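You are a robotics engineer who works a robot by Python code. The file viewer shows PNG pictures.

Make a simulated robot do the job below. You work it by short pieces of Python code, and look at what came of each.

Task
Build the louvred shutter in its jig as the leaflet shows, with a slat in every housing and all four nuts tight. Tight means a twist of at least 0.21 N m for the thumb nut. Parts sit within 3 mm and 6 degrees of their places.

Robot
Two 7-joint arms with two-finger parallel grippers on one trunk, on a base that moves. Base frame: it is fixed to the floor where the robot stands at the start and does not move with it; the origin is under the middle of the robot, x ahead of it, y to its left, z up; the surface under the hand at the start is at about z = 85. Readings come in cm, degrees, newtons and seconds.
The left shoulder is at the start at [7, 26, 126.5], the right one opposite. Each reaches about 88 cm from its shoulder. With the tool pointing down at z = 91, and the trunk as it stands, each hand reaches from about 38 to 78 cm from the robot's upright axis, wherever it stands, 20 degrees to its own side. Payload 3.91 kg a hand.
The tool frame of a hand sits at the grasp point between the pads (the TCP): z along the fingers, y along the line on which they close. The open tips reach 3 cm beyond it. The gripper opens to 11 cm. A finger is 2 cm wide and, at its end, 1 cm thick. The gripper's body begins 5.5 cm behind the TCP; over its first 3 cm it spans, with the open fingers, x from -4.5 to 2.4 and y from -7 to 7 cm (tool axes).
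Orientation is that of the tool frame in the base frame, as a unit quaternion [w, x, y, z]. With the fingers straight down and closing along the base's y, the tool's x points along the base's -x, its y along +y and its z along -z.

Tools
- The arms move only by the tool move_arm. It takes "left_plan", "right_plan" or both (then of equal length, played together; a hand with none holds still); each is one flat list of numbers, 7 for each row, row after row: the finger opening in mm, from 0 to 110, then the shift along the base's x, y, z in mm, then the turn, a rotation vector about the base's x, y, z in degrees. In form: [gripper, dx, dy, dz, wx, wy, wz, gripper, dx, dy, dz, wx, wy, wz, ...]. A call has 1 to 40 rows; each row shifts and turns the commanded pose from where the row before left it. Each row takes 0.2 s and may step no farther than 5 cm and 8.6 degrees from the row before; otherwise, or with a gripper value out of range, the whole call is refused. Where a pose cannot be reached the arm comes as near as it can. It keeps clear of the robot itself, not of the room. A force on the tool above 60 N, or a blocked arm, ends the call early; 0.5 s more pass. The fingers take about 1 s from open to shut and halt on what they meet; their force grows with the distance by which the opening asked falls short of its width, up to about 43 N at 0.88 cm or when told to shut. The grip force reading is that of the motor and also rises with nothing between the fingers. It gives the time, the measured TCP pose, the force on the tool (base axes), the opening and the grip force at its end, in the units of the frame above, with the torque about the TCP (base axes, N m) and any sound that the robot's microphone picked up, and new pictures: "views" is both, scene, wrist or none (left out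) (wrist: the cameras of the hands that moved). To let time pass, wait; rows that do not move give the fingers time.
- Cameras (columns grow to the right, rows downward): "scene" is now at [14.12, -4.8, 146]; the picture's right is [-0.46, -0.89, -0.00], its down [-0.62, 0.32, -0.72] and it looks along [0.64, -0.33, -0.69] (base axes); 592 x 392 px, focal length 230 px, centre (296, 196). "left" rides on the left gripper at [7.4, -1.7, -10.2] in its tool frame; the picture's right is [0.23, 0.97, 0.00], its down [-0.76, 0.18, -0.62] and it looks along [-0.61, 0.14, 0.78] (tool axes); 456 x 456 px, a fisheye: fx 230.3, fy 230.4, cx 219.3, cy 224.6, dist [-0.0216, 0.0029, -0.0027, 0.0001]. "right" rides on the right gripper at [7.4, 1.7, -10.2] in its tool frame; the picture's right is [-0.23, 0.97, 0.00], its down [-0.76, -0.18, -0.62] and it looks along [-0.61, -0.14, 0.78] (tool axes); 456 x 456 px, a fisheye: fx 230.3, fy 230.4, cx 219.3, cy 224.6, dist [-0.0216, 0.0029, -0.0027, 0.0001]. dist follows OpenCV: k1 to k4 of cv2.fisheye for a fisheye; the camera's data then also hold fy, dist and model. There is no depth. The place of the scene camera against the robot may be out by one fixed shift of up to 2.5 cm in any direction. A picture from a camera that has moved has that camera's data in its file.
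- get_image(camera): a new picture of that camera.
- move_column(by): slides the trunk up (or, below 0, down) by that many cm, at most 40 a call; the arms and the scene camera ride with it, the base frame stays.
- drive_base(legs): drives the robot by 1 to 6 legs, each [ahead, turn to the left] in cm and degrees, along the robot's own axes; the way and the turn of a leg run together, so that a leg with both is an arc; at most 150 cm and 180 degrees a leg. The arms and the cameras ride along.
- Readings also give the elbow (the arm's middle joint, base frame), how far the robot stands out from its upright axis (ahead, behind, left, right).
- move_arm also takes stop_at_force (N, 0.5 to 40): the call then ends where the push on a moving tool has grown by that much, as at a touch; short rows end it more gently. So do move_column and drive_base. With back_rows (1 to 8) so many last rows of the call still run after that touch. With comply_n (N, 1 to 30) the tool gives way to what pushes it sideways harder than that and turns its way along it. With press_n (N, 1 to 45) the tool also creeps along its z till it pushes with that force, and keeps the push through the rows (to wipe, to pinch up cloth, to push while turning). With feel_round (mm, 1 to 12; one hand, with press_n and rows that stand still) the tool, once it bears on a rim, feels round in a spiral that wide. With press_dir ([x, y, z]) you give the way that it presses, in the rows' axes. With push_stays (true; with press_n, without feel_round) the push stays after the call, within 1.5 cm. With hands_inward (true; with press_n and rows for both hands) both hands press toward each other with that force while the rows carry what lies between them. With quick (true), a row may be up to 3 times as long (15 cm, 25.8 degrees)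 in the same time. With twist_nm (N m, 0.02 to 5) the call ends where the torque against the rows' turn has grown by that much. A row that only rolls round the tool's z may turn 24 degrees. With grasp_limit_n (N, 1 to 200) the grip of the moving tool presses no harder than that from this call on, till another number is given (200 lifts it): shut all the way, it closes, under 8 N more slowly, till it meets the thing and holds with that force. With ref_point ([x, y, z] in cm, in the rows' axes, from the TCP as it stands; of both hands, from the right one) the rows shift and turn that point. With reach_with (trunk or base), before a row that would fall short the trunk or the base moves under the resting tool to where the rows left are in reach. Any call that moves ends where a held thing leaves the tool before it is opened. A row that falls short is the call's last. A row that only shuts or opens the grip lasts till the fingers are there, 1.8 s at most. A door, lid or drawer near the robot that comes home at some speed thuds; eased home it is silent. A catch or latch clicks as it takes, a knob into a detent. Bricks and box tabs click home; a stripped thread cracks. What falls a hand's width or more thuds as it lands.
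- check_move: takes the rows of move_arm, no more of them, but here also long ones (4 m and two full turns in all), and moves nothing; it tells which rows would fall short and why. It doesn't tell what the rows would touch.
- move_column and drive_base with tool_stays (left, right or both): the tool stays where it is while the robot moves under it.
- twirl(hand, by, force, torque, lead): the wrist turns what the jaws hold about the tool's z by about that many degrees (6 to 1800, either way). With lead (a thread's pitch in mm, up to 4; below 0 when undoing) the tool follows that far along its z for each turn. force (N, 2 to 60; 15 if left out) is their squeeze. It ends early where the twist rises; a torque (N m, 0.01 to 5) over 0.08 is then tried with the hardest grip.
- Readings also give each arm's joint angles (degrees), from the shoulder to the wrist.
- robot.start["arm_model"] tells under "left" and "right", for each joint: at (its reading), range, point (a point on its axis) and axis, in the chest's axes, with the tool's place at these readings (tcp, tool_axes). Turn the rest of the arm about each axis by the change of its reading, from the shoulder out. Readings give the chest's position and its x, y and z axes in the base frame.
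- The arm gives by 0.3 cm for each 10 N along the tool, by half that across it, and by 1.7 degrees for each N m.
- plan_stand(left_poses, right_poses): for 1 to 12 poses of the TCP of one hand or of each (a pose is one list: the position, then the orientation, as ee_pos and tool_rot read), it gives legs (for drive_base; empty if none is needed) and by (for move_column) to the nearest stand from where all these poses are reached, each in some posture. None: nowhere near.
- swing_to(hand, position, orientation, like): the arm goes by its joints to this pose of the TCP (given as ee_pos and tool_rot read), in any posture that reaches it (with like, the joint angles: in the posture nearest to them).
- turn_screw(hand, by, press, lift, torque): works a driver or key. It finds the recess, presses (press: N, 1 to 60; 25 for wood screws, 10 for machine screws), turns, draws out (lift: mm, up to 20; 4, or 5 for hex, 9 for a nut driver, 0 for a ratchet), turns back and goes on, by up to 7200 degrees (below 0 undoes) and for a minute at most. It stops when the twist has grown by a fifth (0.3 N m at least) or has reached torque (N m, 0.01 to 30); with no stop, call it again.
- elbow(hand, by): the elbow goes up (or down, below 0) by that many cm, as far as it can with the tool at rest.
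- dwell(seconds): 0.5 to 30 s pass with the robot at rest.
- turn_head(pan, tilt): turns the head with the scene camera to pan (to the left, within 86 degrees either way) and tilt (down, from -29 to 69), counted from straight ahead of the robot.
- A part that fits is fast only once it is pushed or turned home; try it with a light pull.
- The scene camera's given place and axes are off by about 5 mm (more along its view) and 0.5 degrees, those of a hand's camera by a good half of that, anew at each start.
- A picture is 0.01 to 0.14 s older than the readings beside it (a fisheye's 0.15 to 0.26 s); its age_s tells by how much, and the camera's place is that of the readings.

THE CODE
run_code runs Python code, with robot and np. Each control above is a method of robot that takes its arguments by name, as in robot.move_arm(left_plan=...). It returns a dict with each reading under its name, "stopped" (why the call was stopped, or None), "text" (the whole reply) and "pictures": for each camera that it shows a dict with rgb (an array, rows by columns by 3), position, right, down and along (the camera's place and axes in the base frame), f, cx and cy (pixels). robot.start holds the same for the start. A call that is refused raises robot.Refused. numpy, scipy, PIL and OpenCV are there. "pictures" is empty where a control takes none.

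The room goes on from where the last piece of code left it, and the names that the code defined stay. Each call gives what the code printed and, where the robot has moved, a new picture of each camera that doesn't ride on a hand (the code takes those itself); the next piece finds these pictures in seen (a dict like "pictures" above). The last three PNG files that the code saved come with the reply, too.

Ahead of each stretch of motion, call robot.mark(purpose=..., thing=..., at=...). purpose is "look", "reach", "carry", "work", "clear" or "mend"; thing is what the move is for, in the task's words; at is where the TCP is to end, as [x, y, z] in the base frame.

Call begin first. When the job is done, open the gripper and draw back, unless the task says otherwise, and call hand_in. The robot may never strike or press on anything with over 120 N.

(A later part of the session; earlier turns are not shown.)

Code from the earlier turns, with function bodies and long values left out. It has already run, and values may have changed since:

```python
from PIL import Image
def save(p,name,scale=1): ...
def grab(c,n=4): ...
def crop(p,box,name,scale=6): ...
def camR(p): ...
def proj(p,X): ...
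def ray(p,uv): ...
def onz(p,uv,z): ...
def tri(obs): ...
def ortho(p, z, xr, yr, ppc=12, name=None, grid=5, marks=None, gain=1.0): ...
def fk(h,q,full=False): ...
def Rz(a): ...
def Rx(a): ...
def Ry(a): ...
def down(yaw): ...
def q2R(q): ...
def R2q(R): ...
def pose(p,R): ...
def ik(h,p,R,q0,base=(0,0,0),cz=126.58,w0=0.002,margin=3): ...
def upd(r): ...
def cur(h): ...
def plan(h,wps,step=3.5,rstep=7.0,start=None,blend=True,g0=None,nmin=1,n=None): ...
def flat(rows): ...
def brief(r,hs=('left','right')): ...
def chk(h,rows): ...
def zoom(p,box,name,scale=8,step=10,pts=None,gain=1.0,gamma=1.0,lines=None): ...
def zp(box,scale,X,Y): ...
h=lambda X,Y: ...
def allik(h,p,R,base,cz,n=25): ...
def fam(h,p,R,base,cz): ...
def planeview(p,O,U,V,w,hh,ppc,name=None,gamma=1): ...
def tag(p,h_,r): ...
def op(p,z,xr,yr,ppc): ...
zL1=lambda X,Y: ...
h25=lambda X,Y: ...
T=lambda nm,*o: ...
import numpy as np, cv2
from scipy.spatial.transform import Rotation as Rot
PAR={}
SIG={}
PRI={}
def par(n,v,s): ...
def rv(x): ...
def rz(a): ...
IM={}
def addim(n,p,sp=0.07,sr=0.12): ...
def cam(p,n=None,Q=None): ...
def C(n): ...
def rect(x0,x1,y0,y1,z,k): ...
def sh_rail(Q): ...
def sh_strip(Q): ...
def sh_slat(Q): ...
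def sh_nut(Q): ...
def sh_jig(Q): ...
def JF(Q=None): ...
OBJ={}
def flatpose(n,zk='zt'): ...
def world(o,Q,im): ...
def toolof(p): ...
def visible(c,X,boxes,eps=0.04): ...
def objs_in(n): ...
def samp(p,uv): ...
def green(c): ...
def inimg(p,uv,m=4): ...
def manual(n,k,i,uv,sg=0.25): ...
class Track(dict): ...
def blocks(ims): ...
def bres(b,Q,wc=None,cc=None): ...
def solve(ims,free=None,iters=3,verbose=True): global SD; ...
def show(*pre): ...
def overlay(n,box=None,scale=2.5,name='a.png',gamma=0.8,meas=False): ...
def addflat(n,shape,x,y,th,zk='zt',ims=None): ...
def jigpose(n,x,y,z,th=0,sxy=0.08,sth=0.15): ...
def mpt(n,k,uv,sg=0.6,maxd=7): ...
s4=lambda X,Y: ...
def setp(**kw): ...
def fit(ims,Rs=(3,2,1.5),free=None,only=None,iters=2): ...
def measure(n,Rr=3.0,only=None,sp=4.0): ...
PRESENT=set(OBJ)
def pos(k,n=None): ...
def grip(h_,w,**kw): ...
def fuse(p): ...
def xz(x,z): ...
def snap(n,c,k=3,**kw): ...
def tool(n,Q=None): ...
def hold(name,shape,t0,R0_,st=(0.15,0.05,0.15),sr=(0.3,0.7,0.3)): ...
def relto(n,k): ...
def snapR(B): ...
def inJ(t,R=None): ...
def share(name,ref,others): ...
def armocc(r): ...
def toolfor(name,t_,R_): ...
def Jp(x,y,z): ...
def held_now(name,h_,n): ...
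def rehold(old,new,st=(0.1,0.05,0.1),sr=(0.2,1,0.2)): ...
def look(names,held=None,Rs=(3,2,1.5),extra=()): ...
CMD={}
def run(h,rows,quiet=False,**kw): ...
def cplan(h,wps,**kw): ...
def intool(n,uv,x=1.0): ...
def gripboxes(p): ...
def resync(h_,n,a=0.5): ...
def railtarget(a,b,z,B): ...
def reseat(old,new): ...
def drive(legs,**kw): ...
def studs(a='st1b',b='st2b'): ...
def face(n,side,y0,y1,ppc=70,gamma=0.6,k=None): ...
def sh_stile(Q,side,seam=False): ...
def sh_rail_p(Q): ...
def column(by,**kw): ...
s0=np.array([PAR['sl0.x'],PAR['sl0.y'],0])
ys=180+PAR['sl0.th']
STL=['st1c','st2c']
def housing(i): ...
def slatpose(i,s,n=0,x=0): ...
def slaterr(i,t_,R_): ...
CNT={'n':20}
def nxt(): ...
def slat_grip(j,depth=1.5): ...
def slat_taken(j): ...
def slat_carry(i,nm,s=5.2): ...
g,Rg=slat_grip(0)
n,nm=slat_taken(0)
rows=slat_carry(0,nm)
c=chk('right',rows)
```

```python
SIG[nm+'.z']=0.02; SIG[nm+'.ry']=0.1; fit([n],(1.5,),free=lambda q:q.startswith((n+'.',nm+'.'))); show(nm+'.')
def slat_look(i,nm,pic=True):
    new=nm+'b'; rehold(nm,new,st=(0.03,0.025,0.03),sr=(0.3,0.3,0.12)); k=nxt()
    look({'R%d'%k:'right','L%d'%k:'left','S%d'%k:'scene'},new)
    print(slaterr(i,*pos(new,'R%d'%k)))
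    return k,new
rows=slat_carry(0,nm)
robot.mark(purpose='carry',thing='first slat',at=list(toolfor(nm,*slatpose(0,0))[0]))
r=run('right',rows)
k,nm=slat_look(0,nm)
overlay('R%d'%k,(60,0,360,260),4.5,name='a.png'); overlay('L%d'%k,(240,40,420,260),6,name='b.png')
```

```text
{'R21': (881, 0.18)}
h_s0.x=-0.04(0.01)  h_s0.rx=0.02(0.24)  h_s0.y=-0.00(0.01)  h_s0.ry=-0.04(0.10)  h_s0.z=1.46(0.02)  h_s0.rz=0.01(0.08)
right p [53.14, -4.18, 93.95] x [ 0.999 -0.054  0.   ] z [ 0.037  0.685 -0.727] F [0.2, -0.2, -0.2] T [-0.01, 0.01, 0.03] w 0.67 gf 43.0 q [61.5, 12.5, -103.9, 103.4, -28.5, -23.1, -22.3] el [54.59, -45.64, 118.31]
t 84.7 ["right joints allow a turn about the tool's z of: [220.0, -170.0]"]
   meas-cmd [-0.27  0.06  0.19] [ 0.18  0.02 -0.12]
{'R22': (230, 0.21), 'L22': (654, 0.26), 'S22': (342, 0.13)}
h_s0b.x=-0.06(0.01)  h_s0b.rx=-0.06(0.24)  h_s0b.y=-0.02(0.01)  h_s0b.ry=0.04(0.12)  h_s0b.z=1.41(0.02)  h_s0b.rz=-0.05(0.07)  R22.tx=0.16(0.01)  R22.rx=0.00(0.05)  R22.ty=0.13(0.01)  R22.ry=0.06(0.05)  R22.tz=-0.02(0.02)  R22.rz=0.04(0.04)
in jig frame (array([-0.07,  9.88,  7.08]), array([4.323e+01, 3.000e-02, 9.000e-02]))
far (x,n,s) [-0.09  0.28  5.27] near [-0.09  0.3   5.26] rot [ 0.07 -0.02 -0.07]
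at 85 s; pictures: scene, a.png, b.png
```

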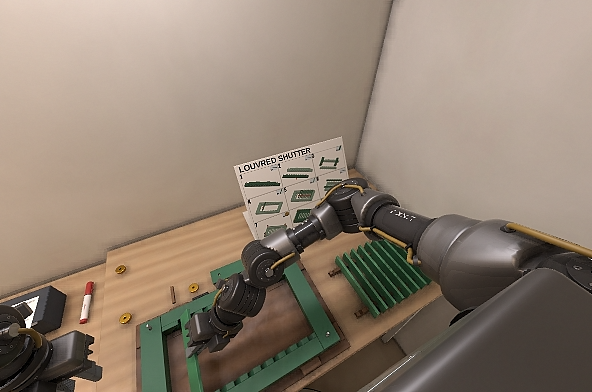

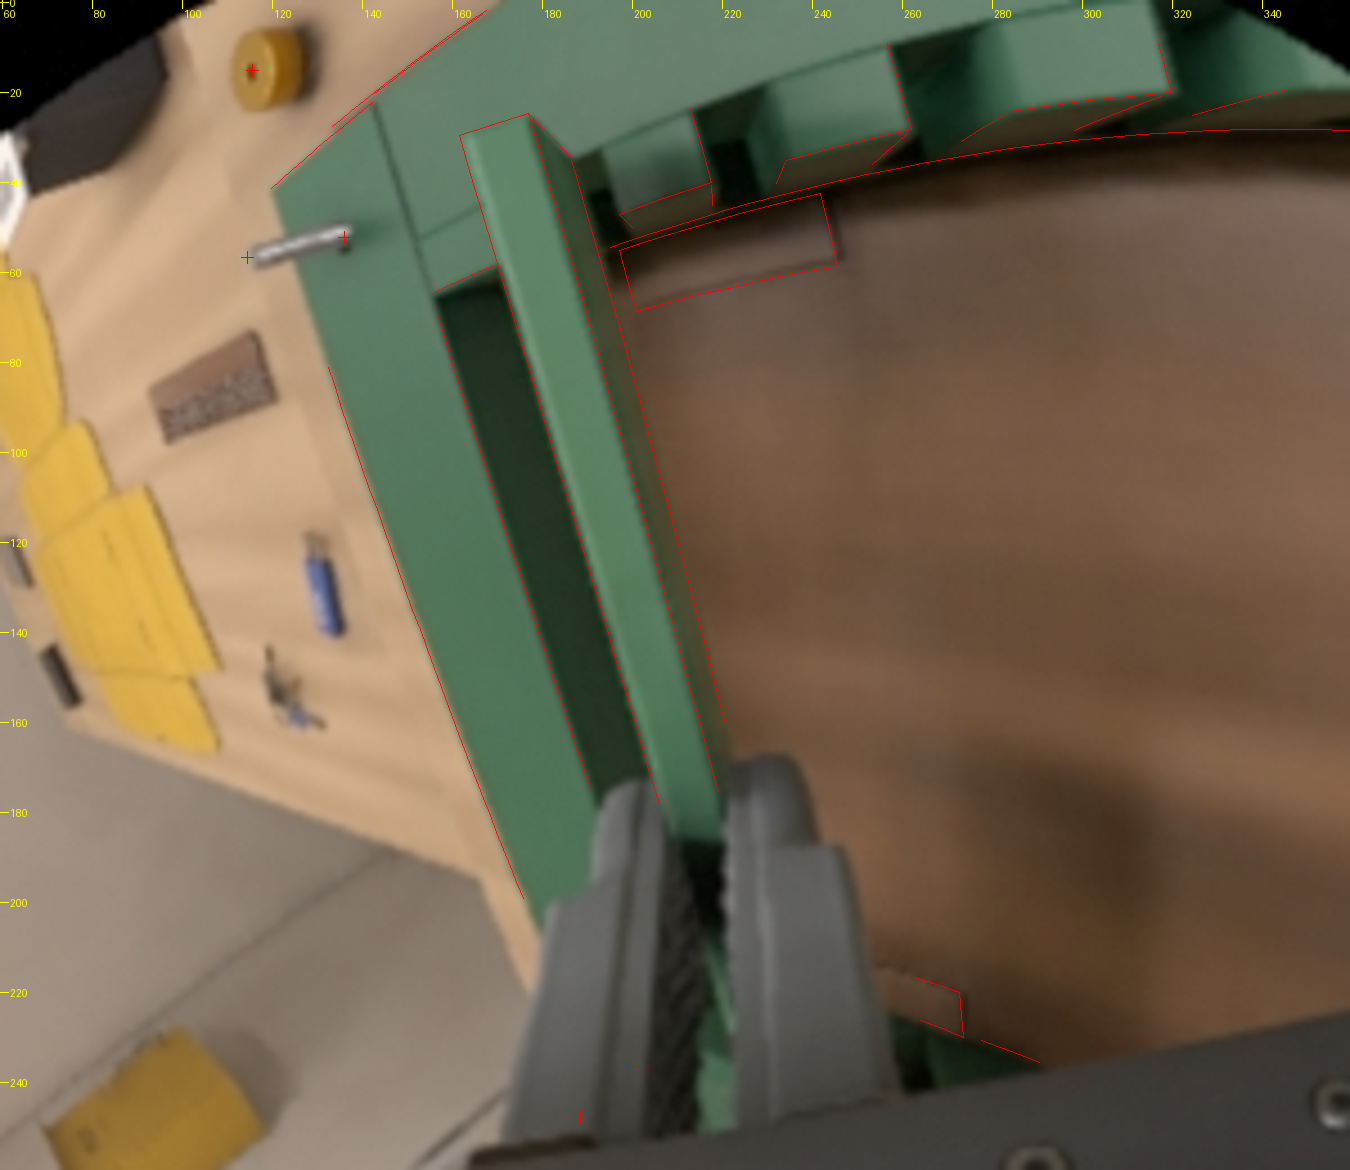

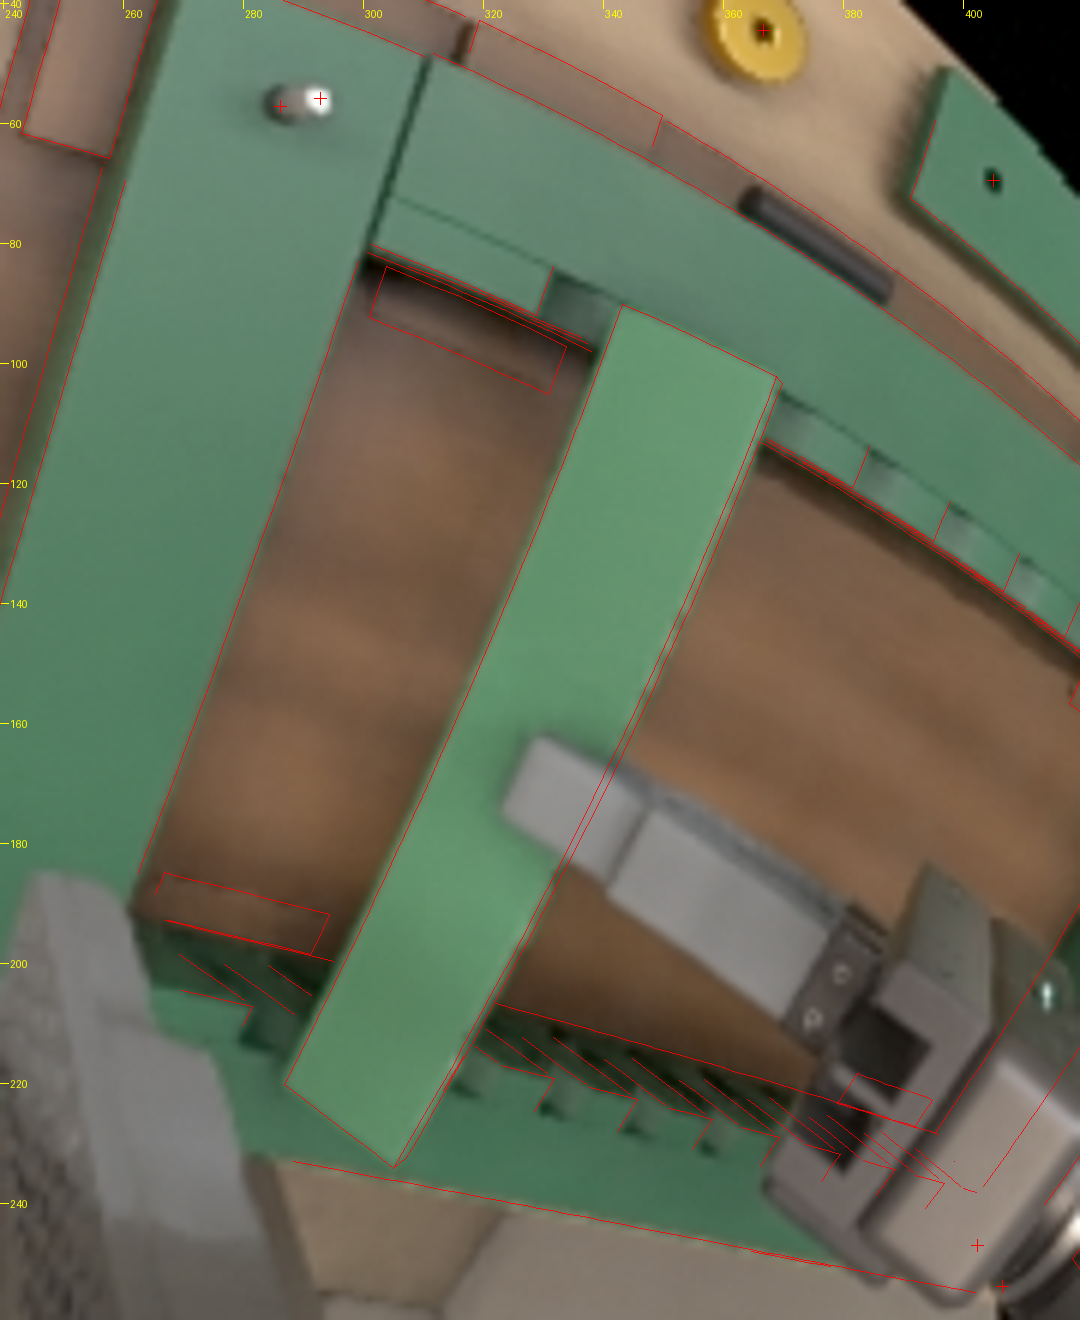

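```python
def slat_in(i,nm,k,send=-0.25,nb=-0.05,f=4):
    t,R=housing(i); t_,R_=pos(nm,'R%d'%k); e=R.T@(t_+R_@np.array([0,0,-PAR['Wsl']])-t)+[0,0,PAR['Wsl']]; er=Rot.from_matrix(R@R_.T).as_rotvec()
    er=np.degrees(er); er=np.where(abs(er)>0.12,er*0.7,0)
    ss=[e[2]-0.35]; 
    while ss[-1]>send+1e-6: ss.append(max(send,ss[-1]-(0.35 if ss[-1]>3.2 else 0.6 if ss[-1]>0.9 else 0.3)))
    rows=[]; prev=e.copy()
    for j,s in enumerate(ss):
        q=np.array([0,nb if s>3.0 else -0.02,s]); rows.append([0,*(R@(q-prev)*10),*(er if j==0 else np.zeros(3))]); prev=q
    r=run('right',rows,stop_at_force=f)
    print(slaterr(i,*held_now(nm,'right','R%d'%k))); return r
r=slat_in(0,nm,k)
new=nm+'c'; rehold(nm,new,st=(0.05,0.025,0.05),sr=(0.5,1.5,0.2)); k=nxt()
look({'R%d'%k:'right','L%d'%k:'left'},new); print(slaterr(0,*pos(new,'R%d'%k)))
overlay('R%d'%k,(60,0,360,260),4.5,name='a.png'); zoom(IM['L%d'%k],(240,40,420,260),'b.png',6)
```

```text
STOPPED: stopped in row 10 (right hand): the force on the tool changed by as much as was asked; the commanded pose now lies on the row's line, as far along as the tool got
right p [53.4, -1.92, 91.21] x [ 0.999 -0.051 -0.001] z [ 0.035  0.693 -0.72 ] F [0.4, 1.4, 1.2] T [0.18, -0.07, -0.01] w 0.67 gf 42.9 q [58.1, 9.2, -104.5, 96.2, -25.5, -21.2, -26.7] el [53.51, -43.18, 116.37]
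t 87.3 ["right joints allow a turn about the tool's z of: [240.0, -170.0]", "stopped in row 10 (right hand): the force on the tool changed by as much as was asked; the commanded pose now lies on the row's line, as far along as the tool got"]
   meas-cmd [-0.21  0.2   0.17] [0.8  0.07 0.03]
far (x,n,s) [0.04 0.12 1.69] near [0.04 0.13 1.74] rot [ 0.68  0.14 -0.01]
{'R23': (224, 0.27), 'L23': (601, 0.29)}
h_s0bc.x=-0.06(0.01)  h_s0bc.rx=0.34(0.48)  h_s0bc.y=-0.03(0.01)  h_s0bc.ry=-0.23(0.15)  h_s0bc.z=1.40(0.02)  h_s0bc.rz=-0.04(0.09)  R23.tx=0.11(0.01)  R23.rx=0.01(0.05)  R23.ty=0.06(0.01)  R23.ry=-0.04(0.05)  R23.tz=-0.11(0.02)  R23.rz=-0.10(0.04)
in jig frame (array([ 0.06, 12.1 ,  4.23]), array([44.24,  0.1 ,  0.24]))
far (x,n,s) [0.04 0.02 1.65] near [0.04 0.02 1.69] rot [ 1.08  0.13 -0.01]
at 87 s; pictures: scene, a.png, b.png
```

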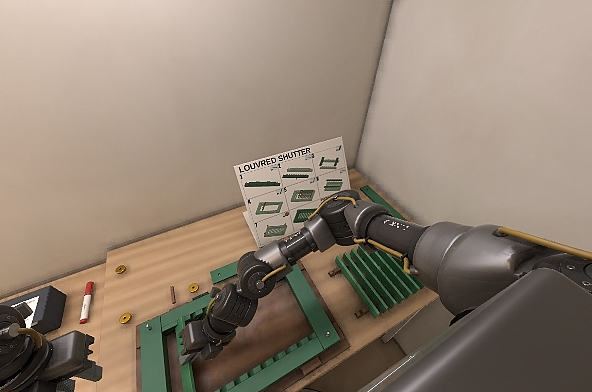

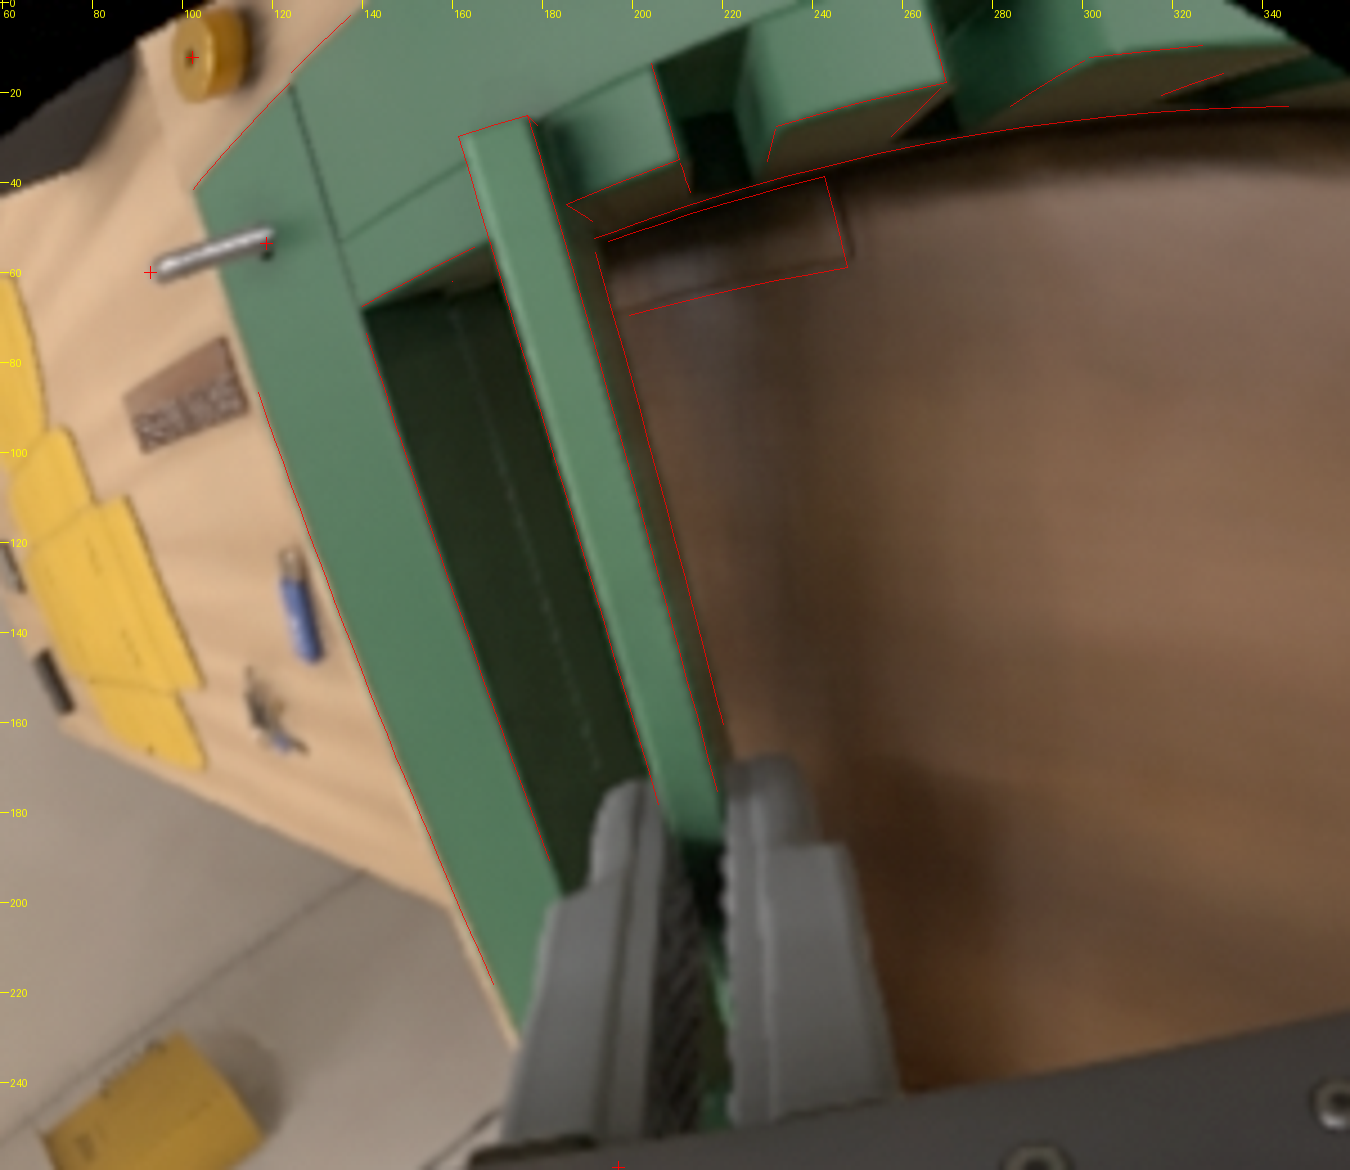

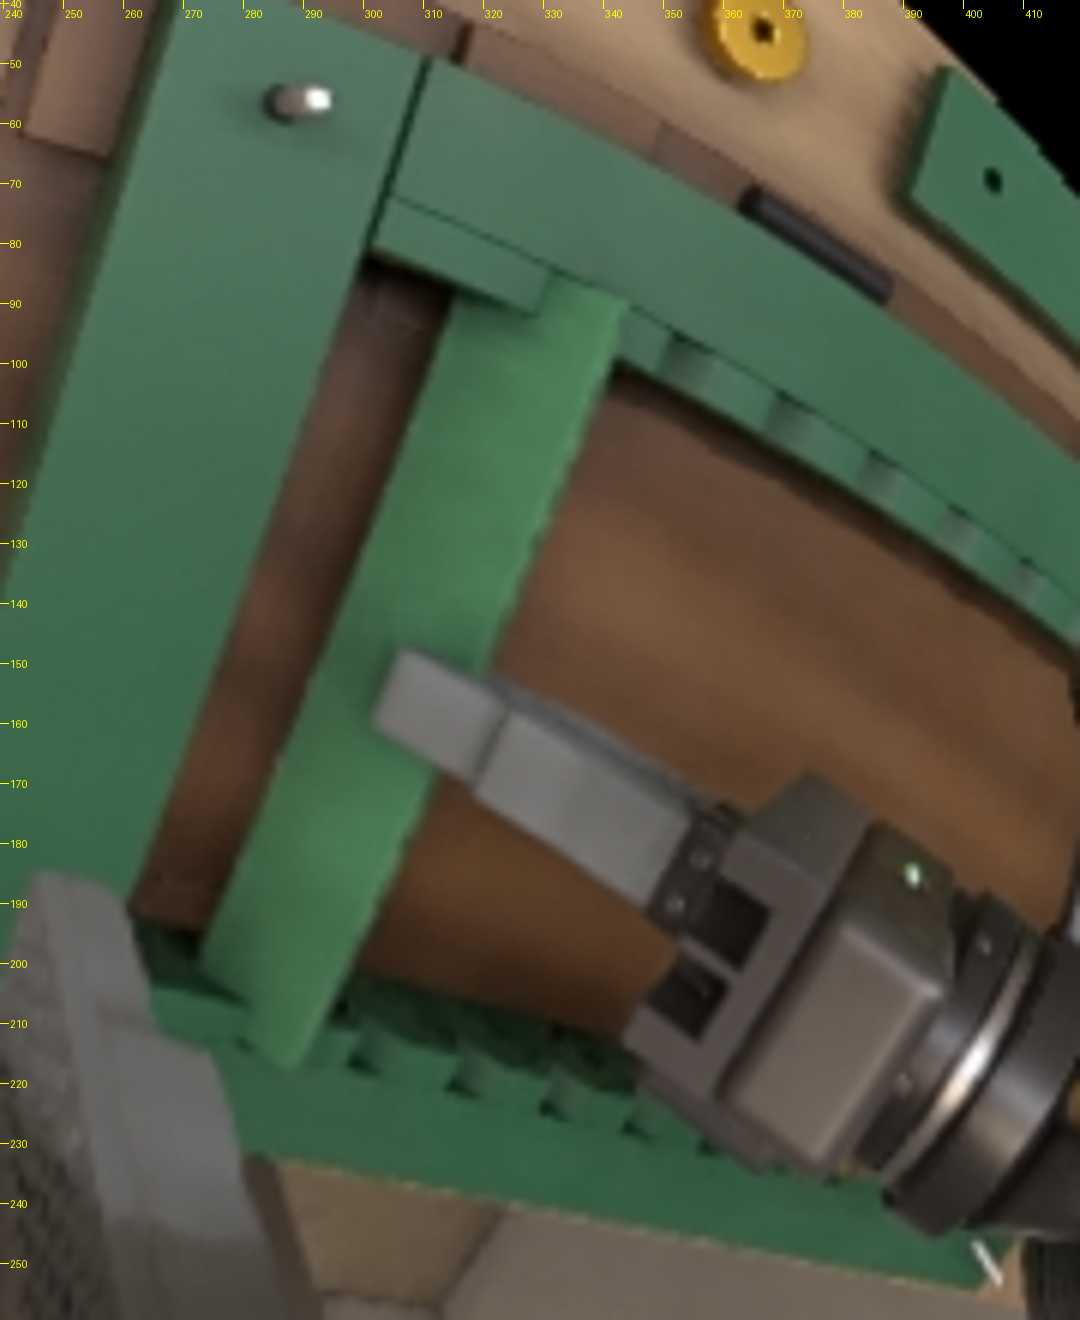

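```python
def slotlines(n,i,ang=None,sw=None,key=None):
    t_,R_=pos(key or STL[0]); a=np.radians(ang or PAR['ang']); m=(sw or PAR['sw'])/2/np.cos(a); ytop=PAR['yc']-i*3.2-1.7*np.tan(np.radians(PAR['ang'])); L=[]
    for x in (-2.25,-1.05):
        P_=[(x,ytop+m,3.4),(x,ytop+m+2.55*np.tan(a),0.85),(x,ytop-m+3.22*np.tan(a),0.18),(x,ytop-m,3.4)]
        L.append(proj(C(n),np.array(P_)@R_.T+t_))
    return L
ims=[]
for ang in (None,43.16,45.5):
    ims.append(np.array(zoom(IM['R23'],(170,0,350,60),None,8,gamma=0.5,lines=None if ang is None else sum([slotlines('R23',i,ang) for i in (1,2,3)],[]))))
Image.fromarray(np.vstack(ims)).save('a.png')
ims=[]
for ang in (None,43.16,45.5):
    ims.append(np.array(zoom(IM['R22'],(180,0,360,60),None,8,gamma=0.5,lines=None if ang is None else sum([slotlines('R22',i,ang) for i in (1,2,3)],[]))))
Image.fromarray(np.vstack(ims)).save('b.png')
```

```text
at 87 s; pictures: a.png, b.png
```

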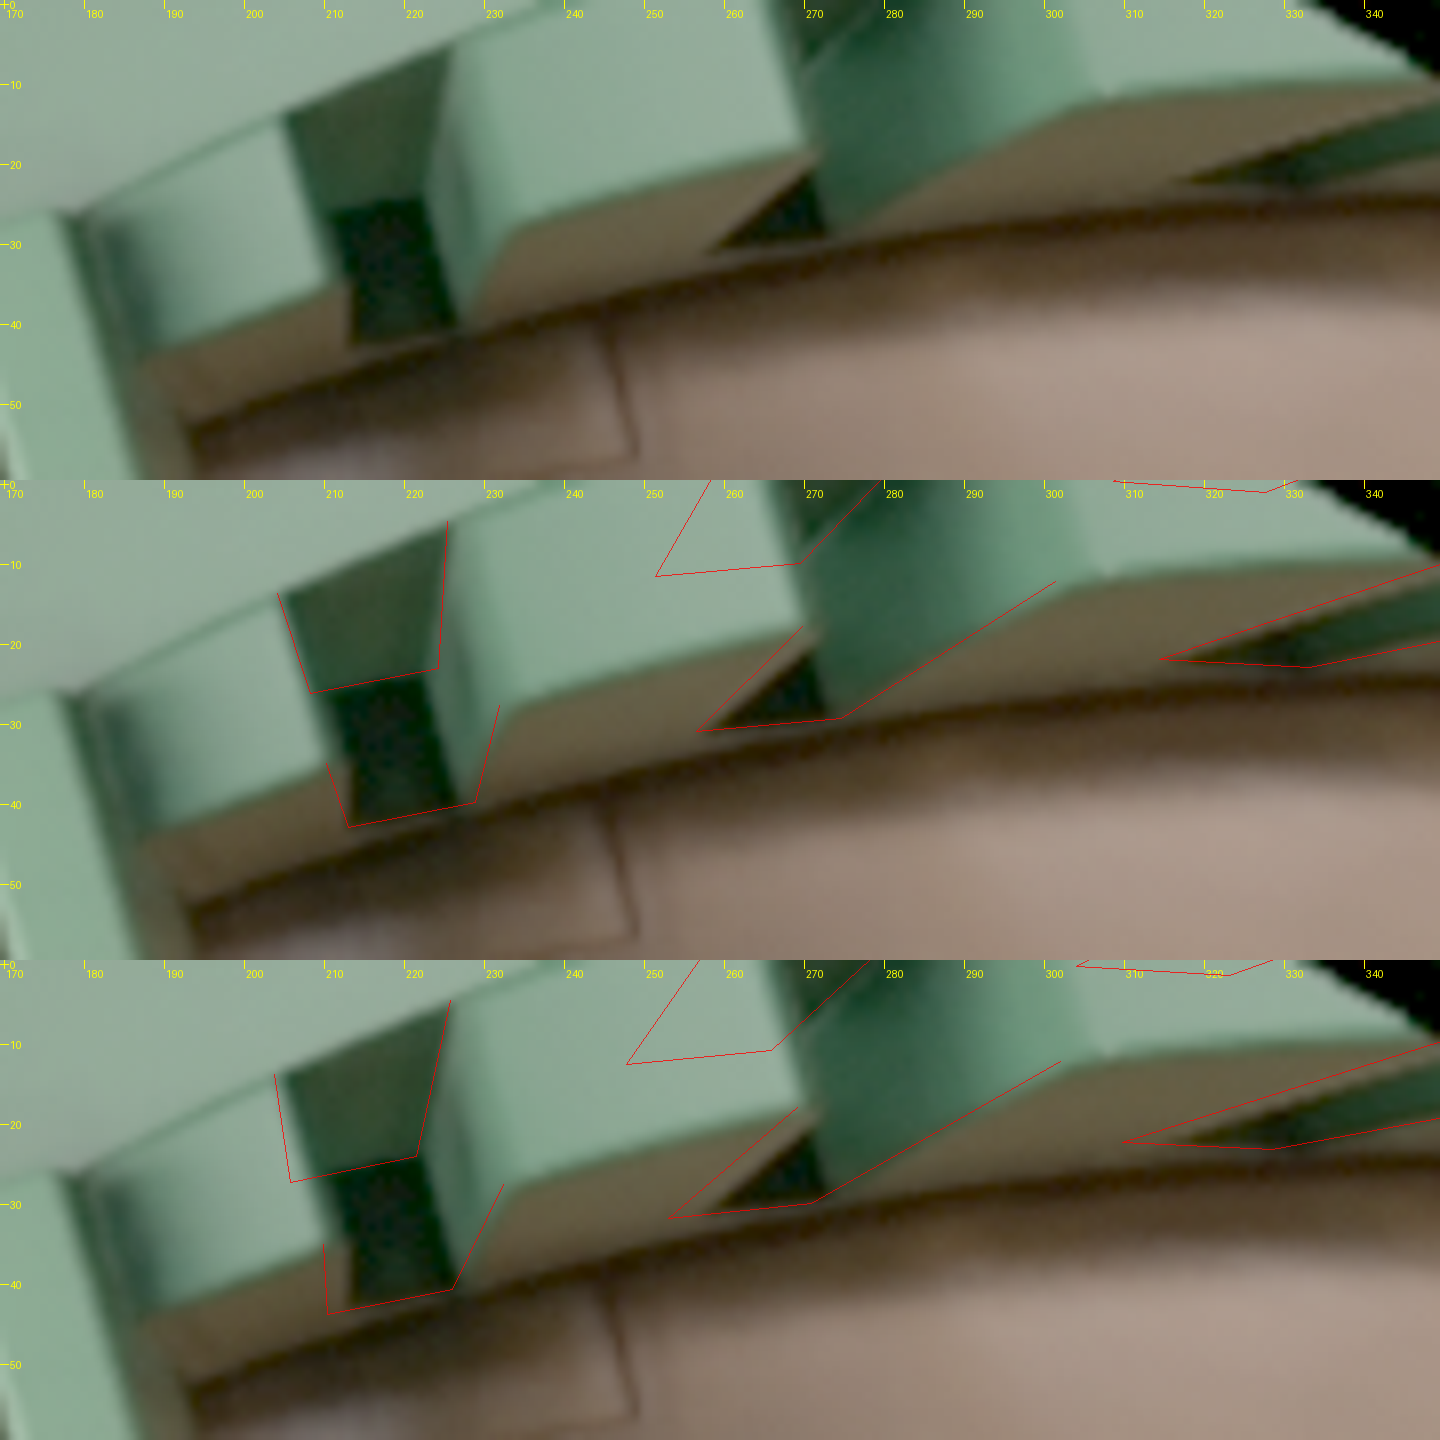

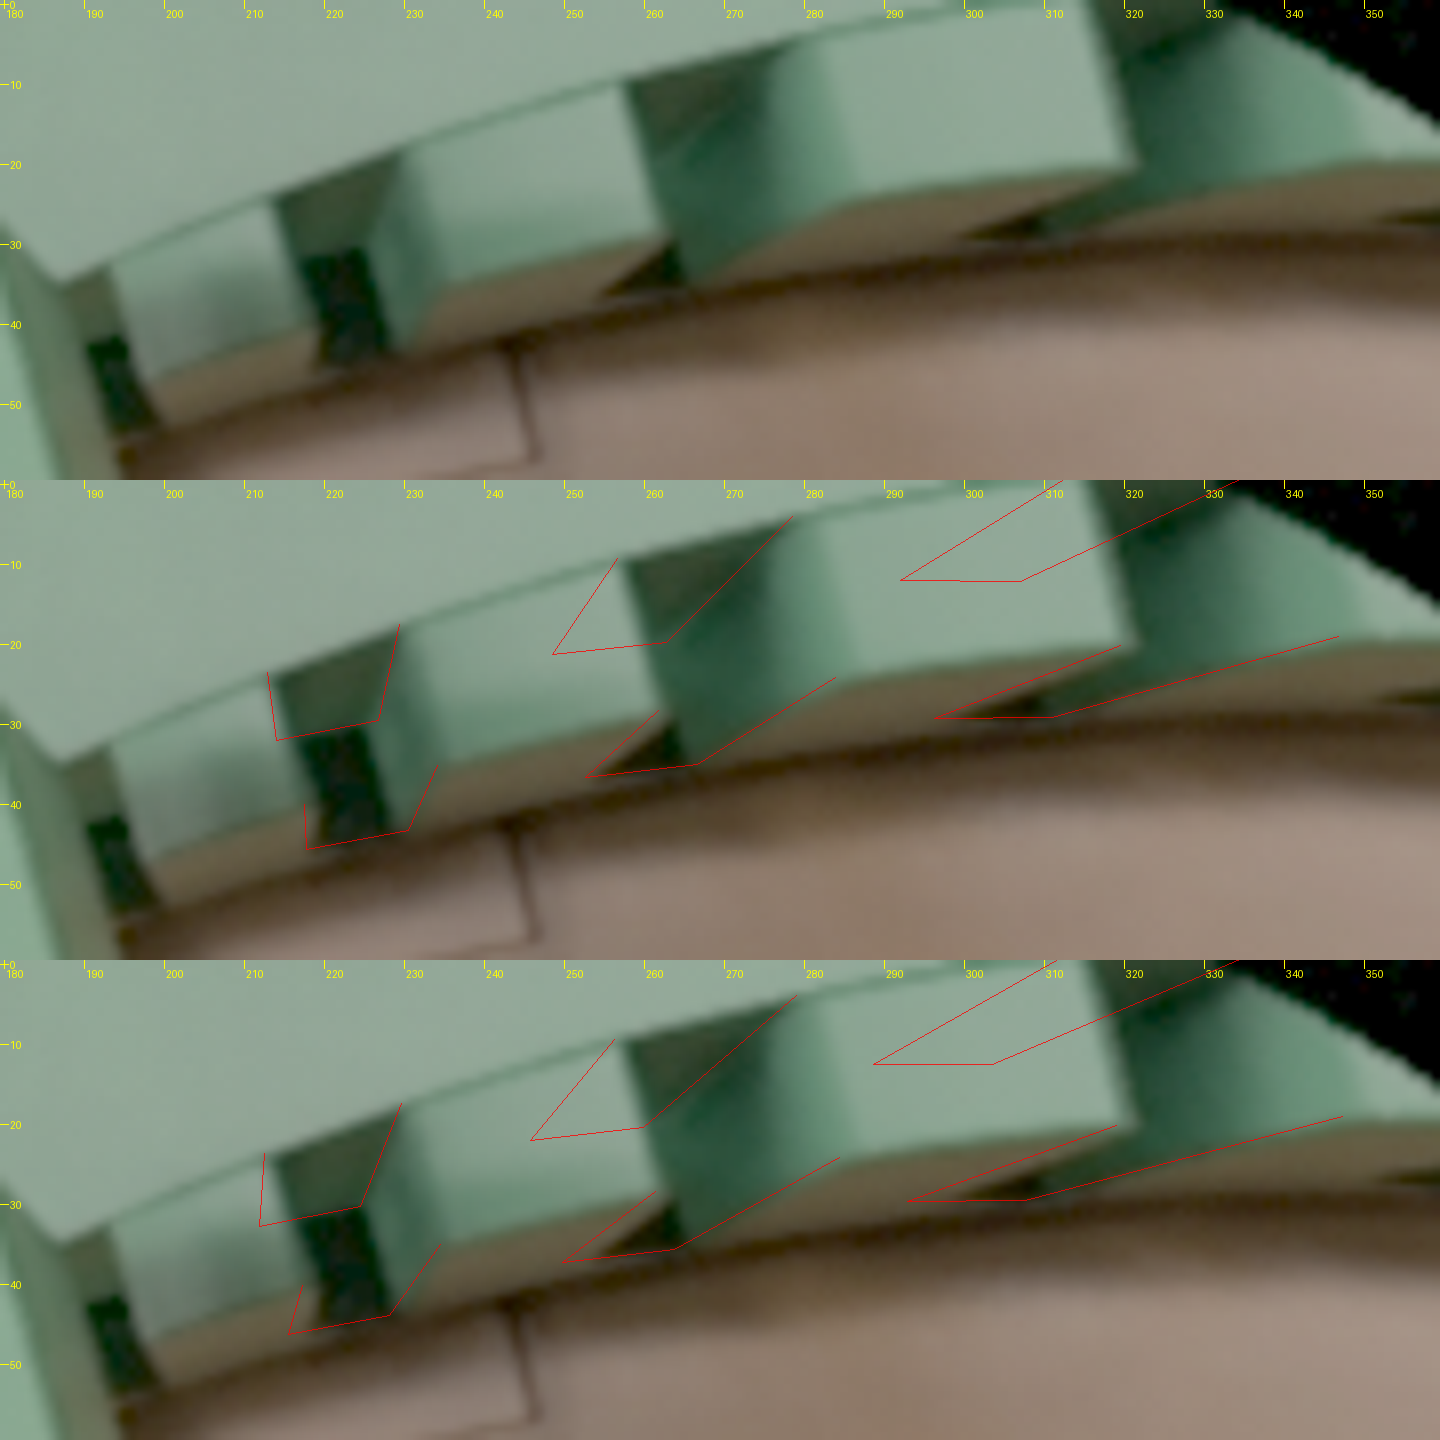

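```python
par('lip',0.12,0.1); par('cham',0.05,0.1)
setp(ang=45.0,sw=0.86,yc=14.55); SIG['ang']=0.02; SIG['sw']=0.03
def sh_stile(Q,side,seam=False):
    W=Q['Ws']/2; L=Q['Ls']/2; H=Q['Hs']; l=L-Q['lap']; hl=Q['Hl']; E=[]; s=side; d=W-Q['hd']
    E+=[((-s*W,-l,H),(-s*W,l,H),'g')]
    for e in (1,-1):
        E+=[((-W,e*l,H),(W,e*l,H),'g'),((-W,e*L,hl),(W,e*L,hl),'g'),((-W,e*l,hl),(-W,e*L,hl),'g'),((W,e*l,hl),(W,e*L,hl),'g')]
        for x in (-W,W): E+=[((x,e*L,0),(x,e*L,hl),'g'),((x,e*l,hl),(x,e*l,H),'g')]
        E+=[((-W,e*L,0),(W,e*L,0),'gb')]
    if seam: E=E[:1]+[(a,a,k) for a,b,k in E[1:]]
    E+=[((-W,-L,0),(-W,L,0),'gb'),((W,-L,0),(W,L,0),'gb')]
    prev=l; a=np.radians(Q['ang']); ta=np.tan(a); m=Q['sw']/2/np.cos(a); E2=[]
    for i in range(10):
        y=Q['yc']-i*Q['pitch']-H/2*ta
        E+=[((s*W,prev,H),(s*W,y+m+0.1,H),'g'),((s*d,y+m+Q['lip'],H),(s*W,y+m+Q['lip'],H),'m')]
        prev=y-m-0.1
        E2+=[((s*W,y+m+0.4*ta,H-0.4),(s*W,y+m+2.3*ta,H-2.3),'g'),((s*W,y-m+0.4*ta,H-0.4),(s*W,y-m+1.8*ta,H-1.8),'g')]
        if i not in FILLED: E2+=[((s*d,y+m,H),(s*d,y-m,H),'m')]
        else: E2+=[((s*d,y,H),(s*d,y,H),'m')]
    E+=[((s*W,prev,H),(s*W,-l,H),'g')]+E2
    B=[((-W,-l,0),(W,l,H)),((-W,-L,0),(W,L,hl))]
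    P=[((0,e*Q['sy']/2,Q['Hstud']),'stud',0.25) for e in (1,-1)]
    return E,B,P
FILLED=set()
# slot floor corners seen along the slots
sub=['L4','L5','L6','L7','L8','L9','R22','R23','L22','R11','L17','R17','L19','R14']
fit(sub,(1.5,1.2),free=lambda k:k in('sw','yc','lip') or k.startswith(('R22.','R23.','L22.','h_s0b','st1c','st2c')))
show('sw','yc','lip','st1c','st2c','R22.','R23.')
print('before',slaterr(0,*pos('h_s0b','R22'))); print('now',slaterr(0,*pos('h_s0bc','R23')))
ims=[np.array(zoom(IM[n_],(170,0,350,60),None,8,gamma=0.5,lines=sum([slotlines(n_,i) for i in (1,2,3)],[]))) for n_ in ('R22','R23')]
Image.fromarray(np.vstack(ims)).save('a.png')
```

```text
{'L4': (415, 0.17), 'L5': (289, 0.16), 'L6': (279, 0.18), 'L7': (277, 0.18), 'L8': (271, 0.21), 'L9': (271, 0.15), 'R22': (235, 0.25), 'R23': (210, 0.21), 'L22': (652, 0.27), 'R11': (700, 0.19), 'L17': (547, 0.18), 'R17': (1166, 0.15), 'L19': (778, 0.24), 'R14': (1219, 0.12)}
sw=0.89(0.01)  yc=14.56(0.01)  st1c.x=0.07(0.01)  st1c.y=0.03(0.01)  st1c.th=0.17(0.02)  st2c.x=0.01(0.01)  st2c.y=-0.04(0.01)  st2c.th=0.17(0.04)  R22.tx=0.16(0.02)  R22.rx=-0.02(0.05)  R22.ty=0.13(0.02)  R22.ry=0.06(0.05)  R22.tz=-0.01(0.02)  R22.rz=0.01(0.04)  R23.tx=0.11(0.01)  R23.rx=0.01(0.05)  R23.ty=0.06(0.02)  R23.ry=-0.04(0.05)  R23.tz=-0.12(0.02)  R23.rz=-0.12(0.04)  lip=0.10(0.01)
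before far (x,n,s) [-0.07  0.38  5.33] near [-0.07  0.43  5.32] rot [-1.79 -0.03 -0.14]
now far (x,n,s) [ 0.06 -0.02  1.52] near [ 0.06 -0.03  1.86] rot [-1.39  0.97  0.03]
at 87 s; pictures: a.png
```

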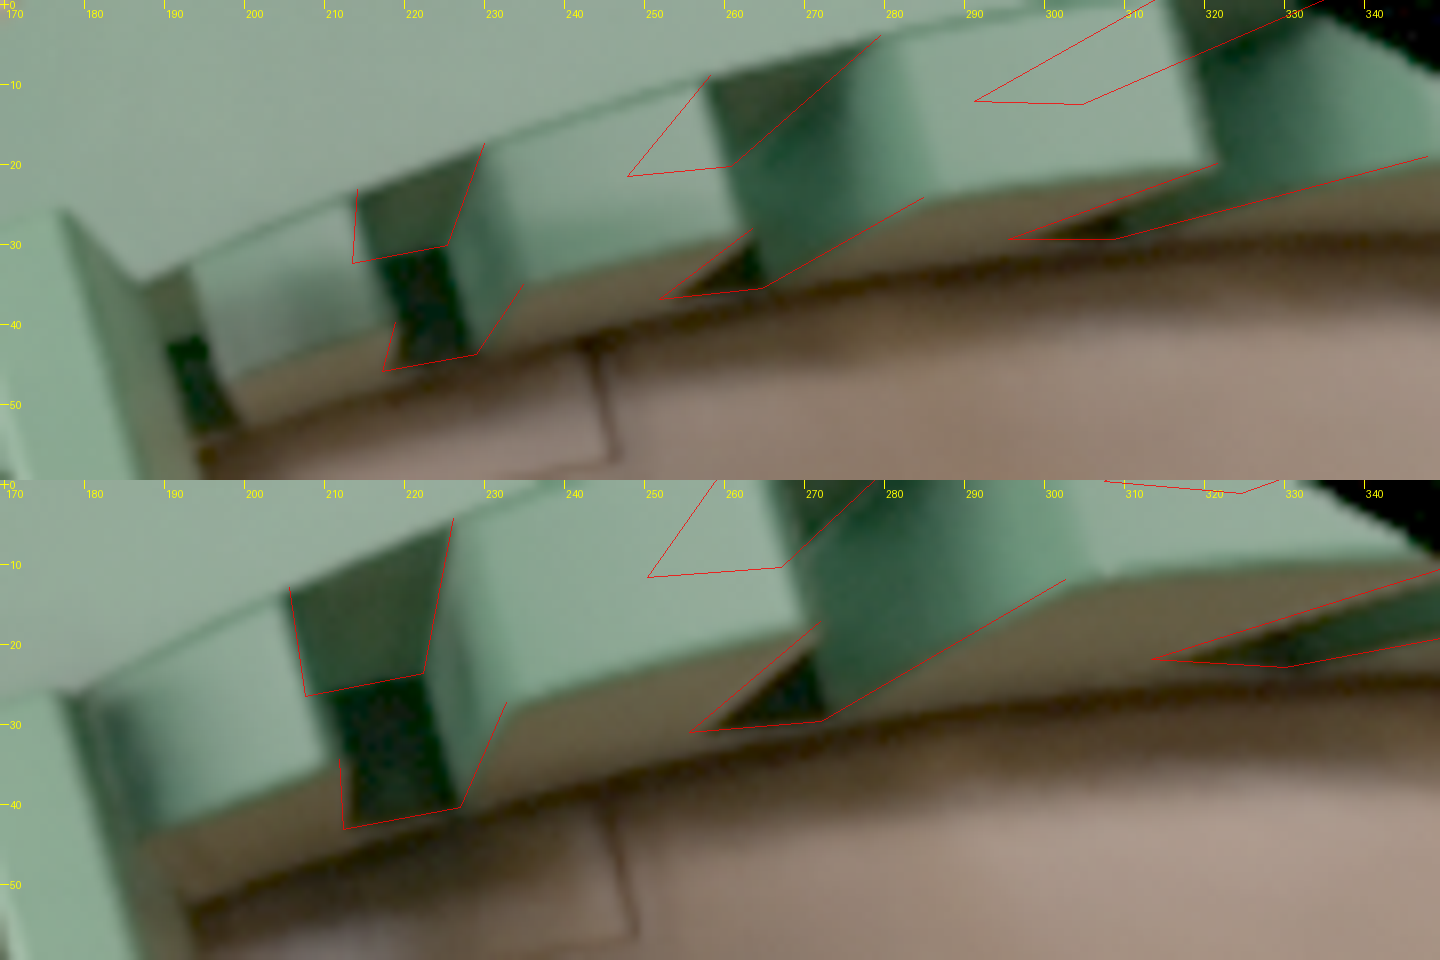

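```python
t,R=housing(0); ax=R[:,0]*1.75
rows=[[0,*(R@np.array([-0.3,-0.9,-2])),*ax]]+[[0,*(R@np.array([0,0,-4])),0,0,0]]*3+[[0,*(R@np.array([0,0,-3])),0,0,0]]*3
r=run('right',rows,stop_at_force=6)
nm='h_s0bc'; new='h_s0d'; rehold(nm,new,st=(0.05,0.025,0.05),sr=(0.5,1.0,0.2)); k=nxt()
for a in 'xyz': PRI[new+'.r'+a]=0
look({'R%d'%k:'right','L%d'%k:'left'},new); print(slaterr(0,*pos(new,'R%d'%k)))
overlay('R%d'%k,(60,0,360,260),4.5,name='a.png'); zoom(IM['L%d'%k],(240,40,420,260),'b.png',6)
```

```text
STOPPED: stopped in row 7 (right hand): the force on the tool changed by as much as was asked; the commanded pose now lies on the row's line, as far along as the tool got
right p [53.5, -0.84, 89.79] x [ 0.999 -0.051 -0.002] z [ 0.035  0.705 -0.708] F [0.6, 0.9, 0.4] T [0.02, 0.03, 0.07] w 0.67 gf 42.9 q [56.4, 8.0, -104.7, 93.0, -23.6, -19.7, -29.1] el [52.97, -42.56, 115.35]
t 89.2 ["right joints allow a turn about the tool's z of: [240.0, -170.0]", "stopped in row 7 (right hand): the force on the tool changed by as much as was asked; the commanded pose now lies on the row's line, as far along as the tool got"]
   meas-cmd [-0.14  0.08  0.07] [0.03 0.13 0.04]
{'R24': (204, 0.19), 'L24': (602, 0.26)}
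h_s0d.x=0.00(0.05)  h_s0d.rx=0.09(0.48)  h_s0d.y=-0.03(0.01)  h_s0d.ry=0.34(0.17)  h_s0d.z=1.43(0.02)  h_s0d.rz=0.02(0.11)  R24.tx=0.11(0.01)  R24.rx=0.11(0.04)  R24.ty=-0.01(0.01)  R24.ry=-0.02(0.05)  R24.tz=0.05(0.01)  R24.rz=0.01(0.05)
in jig frame (array([ 0.13, 13.16,  3.08]), array([44.84,  0.46,  0.83]))
far (x,n,s) [0.08 0.   0.03] near [ 0.08 -0.04  0.31] rot [-0.16  0.77  0.12]
at 89 s; pictures: scene, a.png, b.png
```

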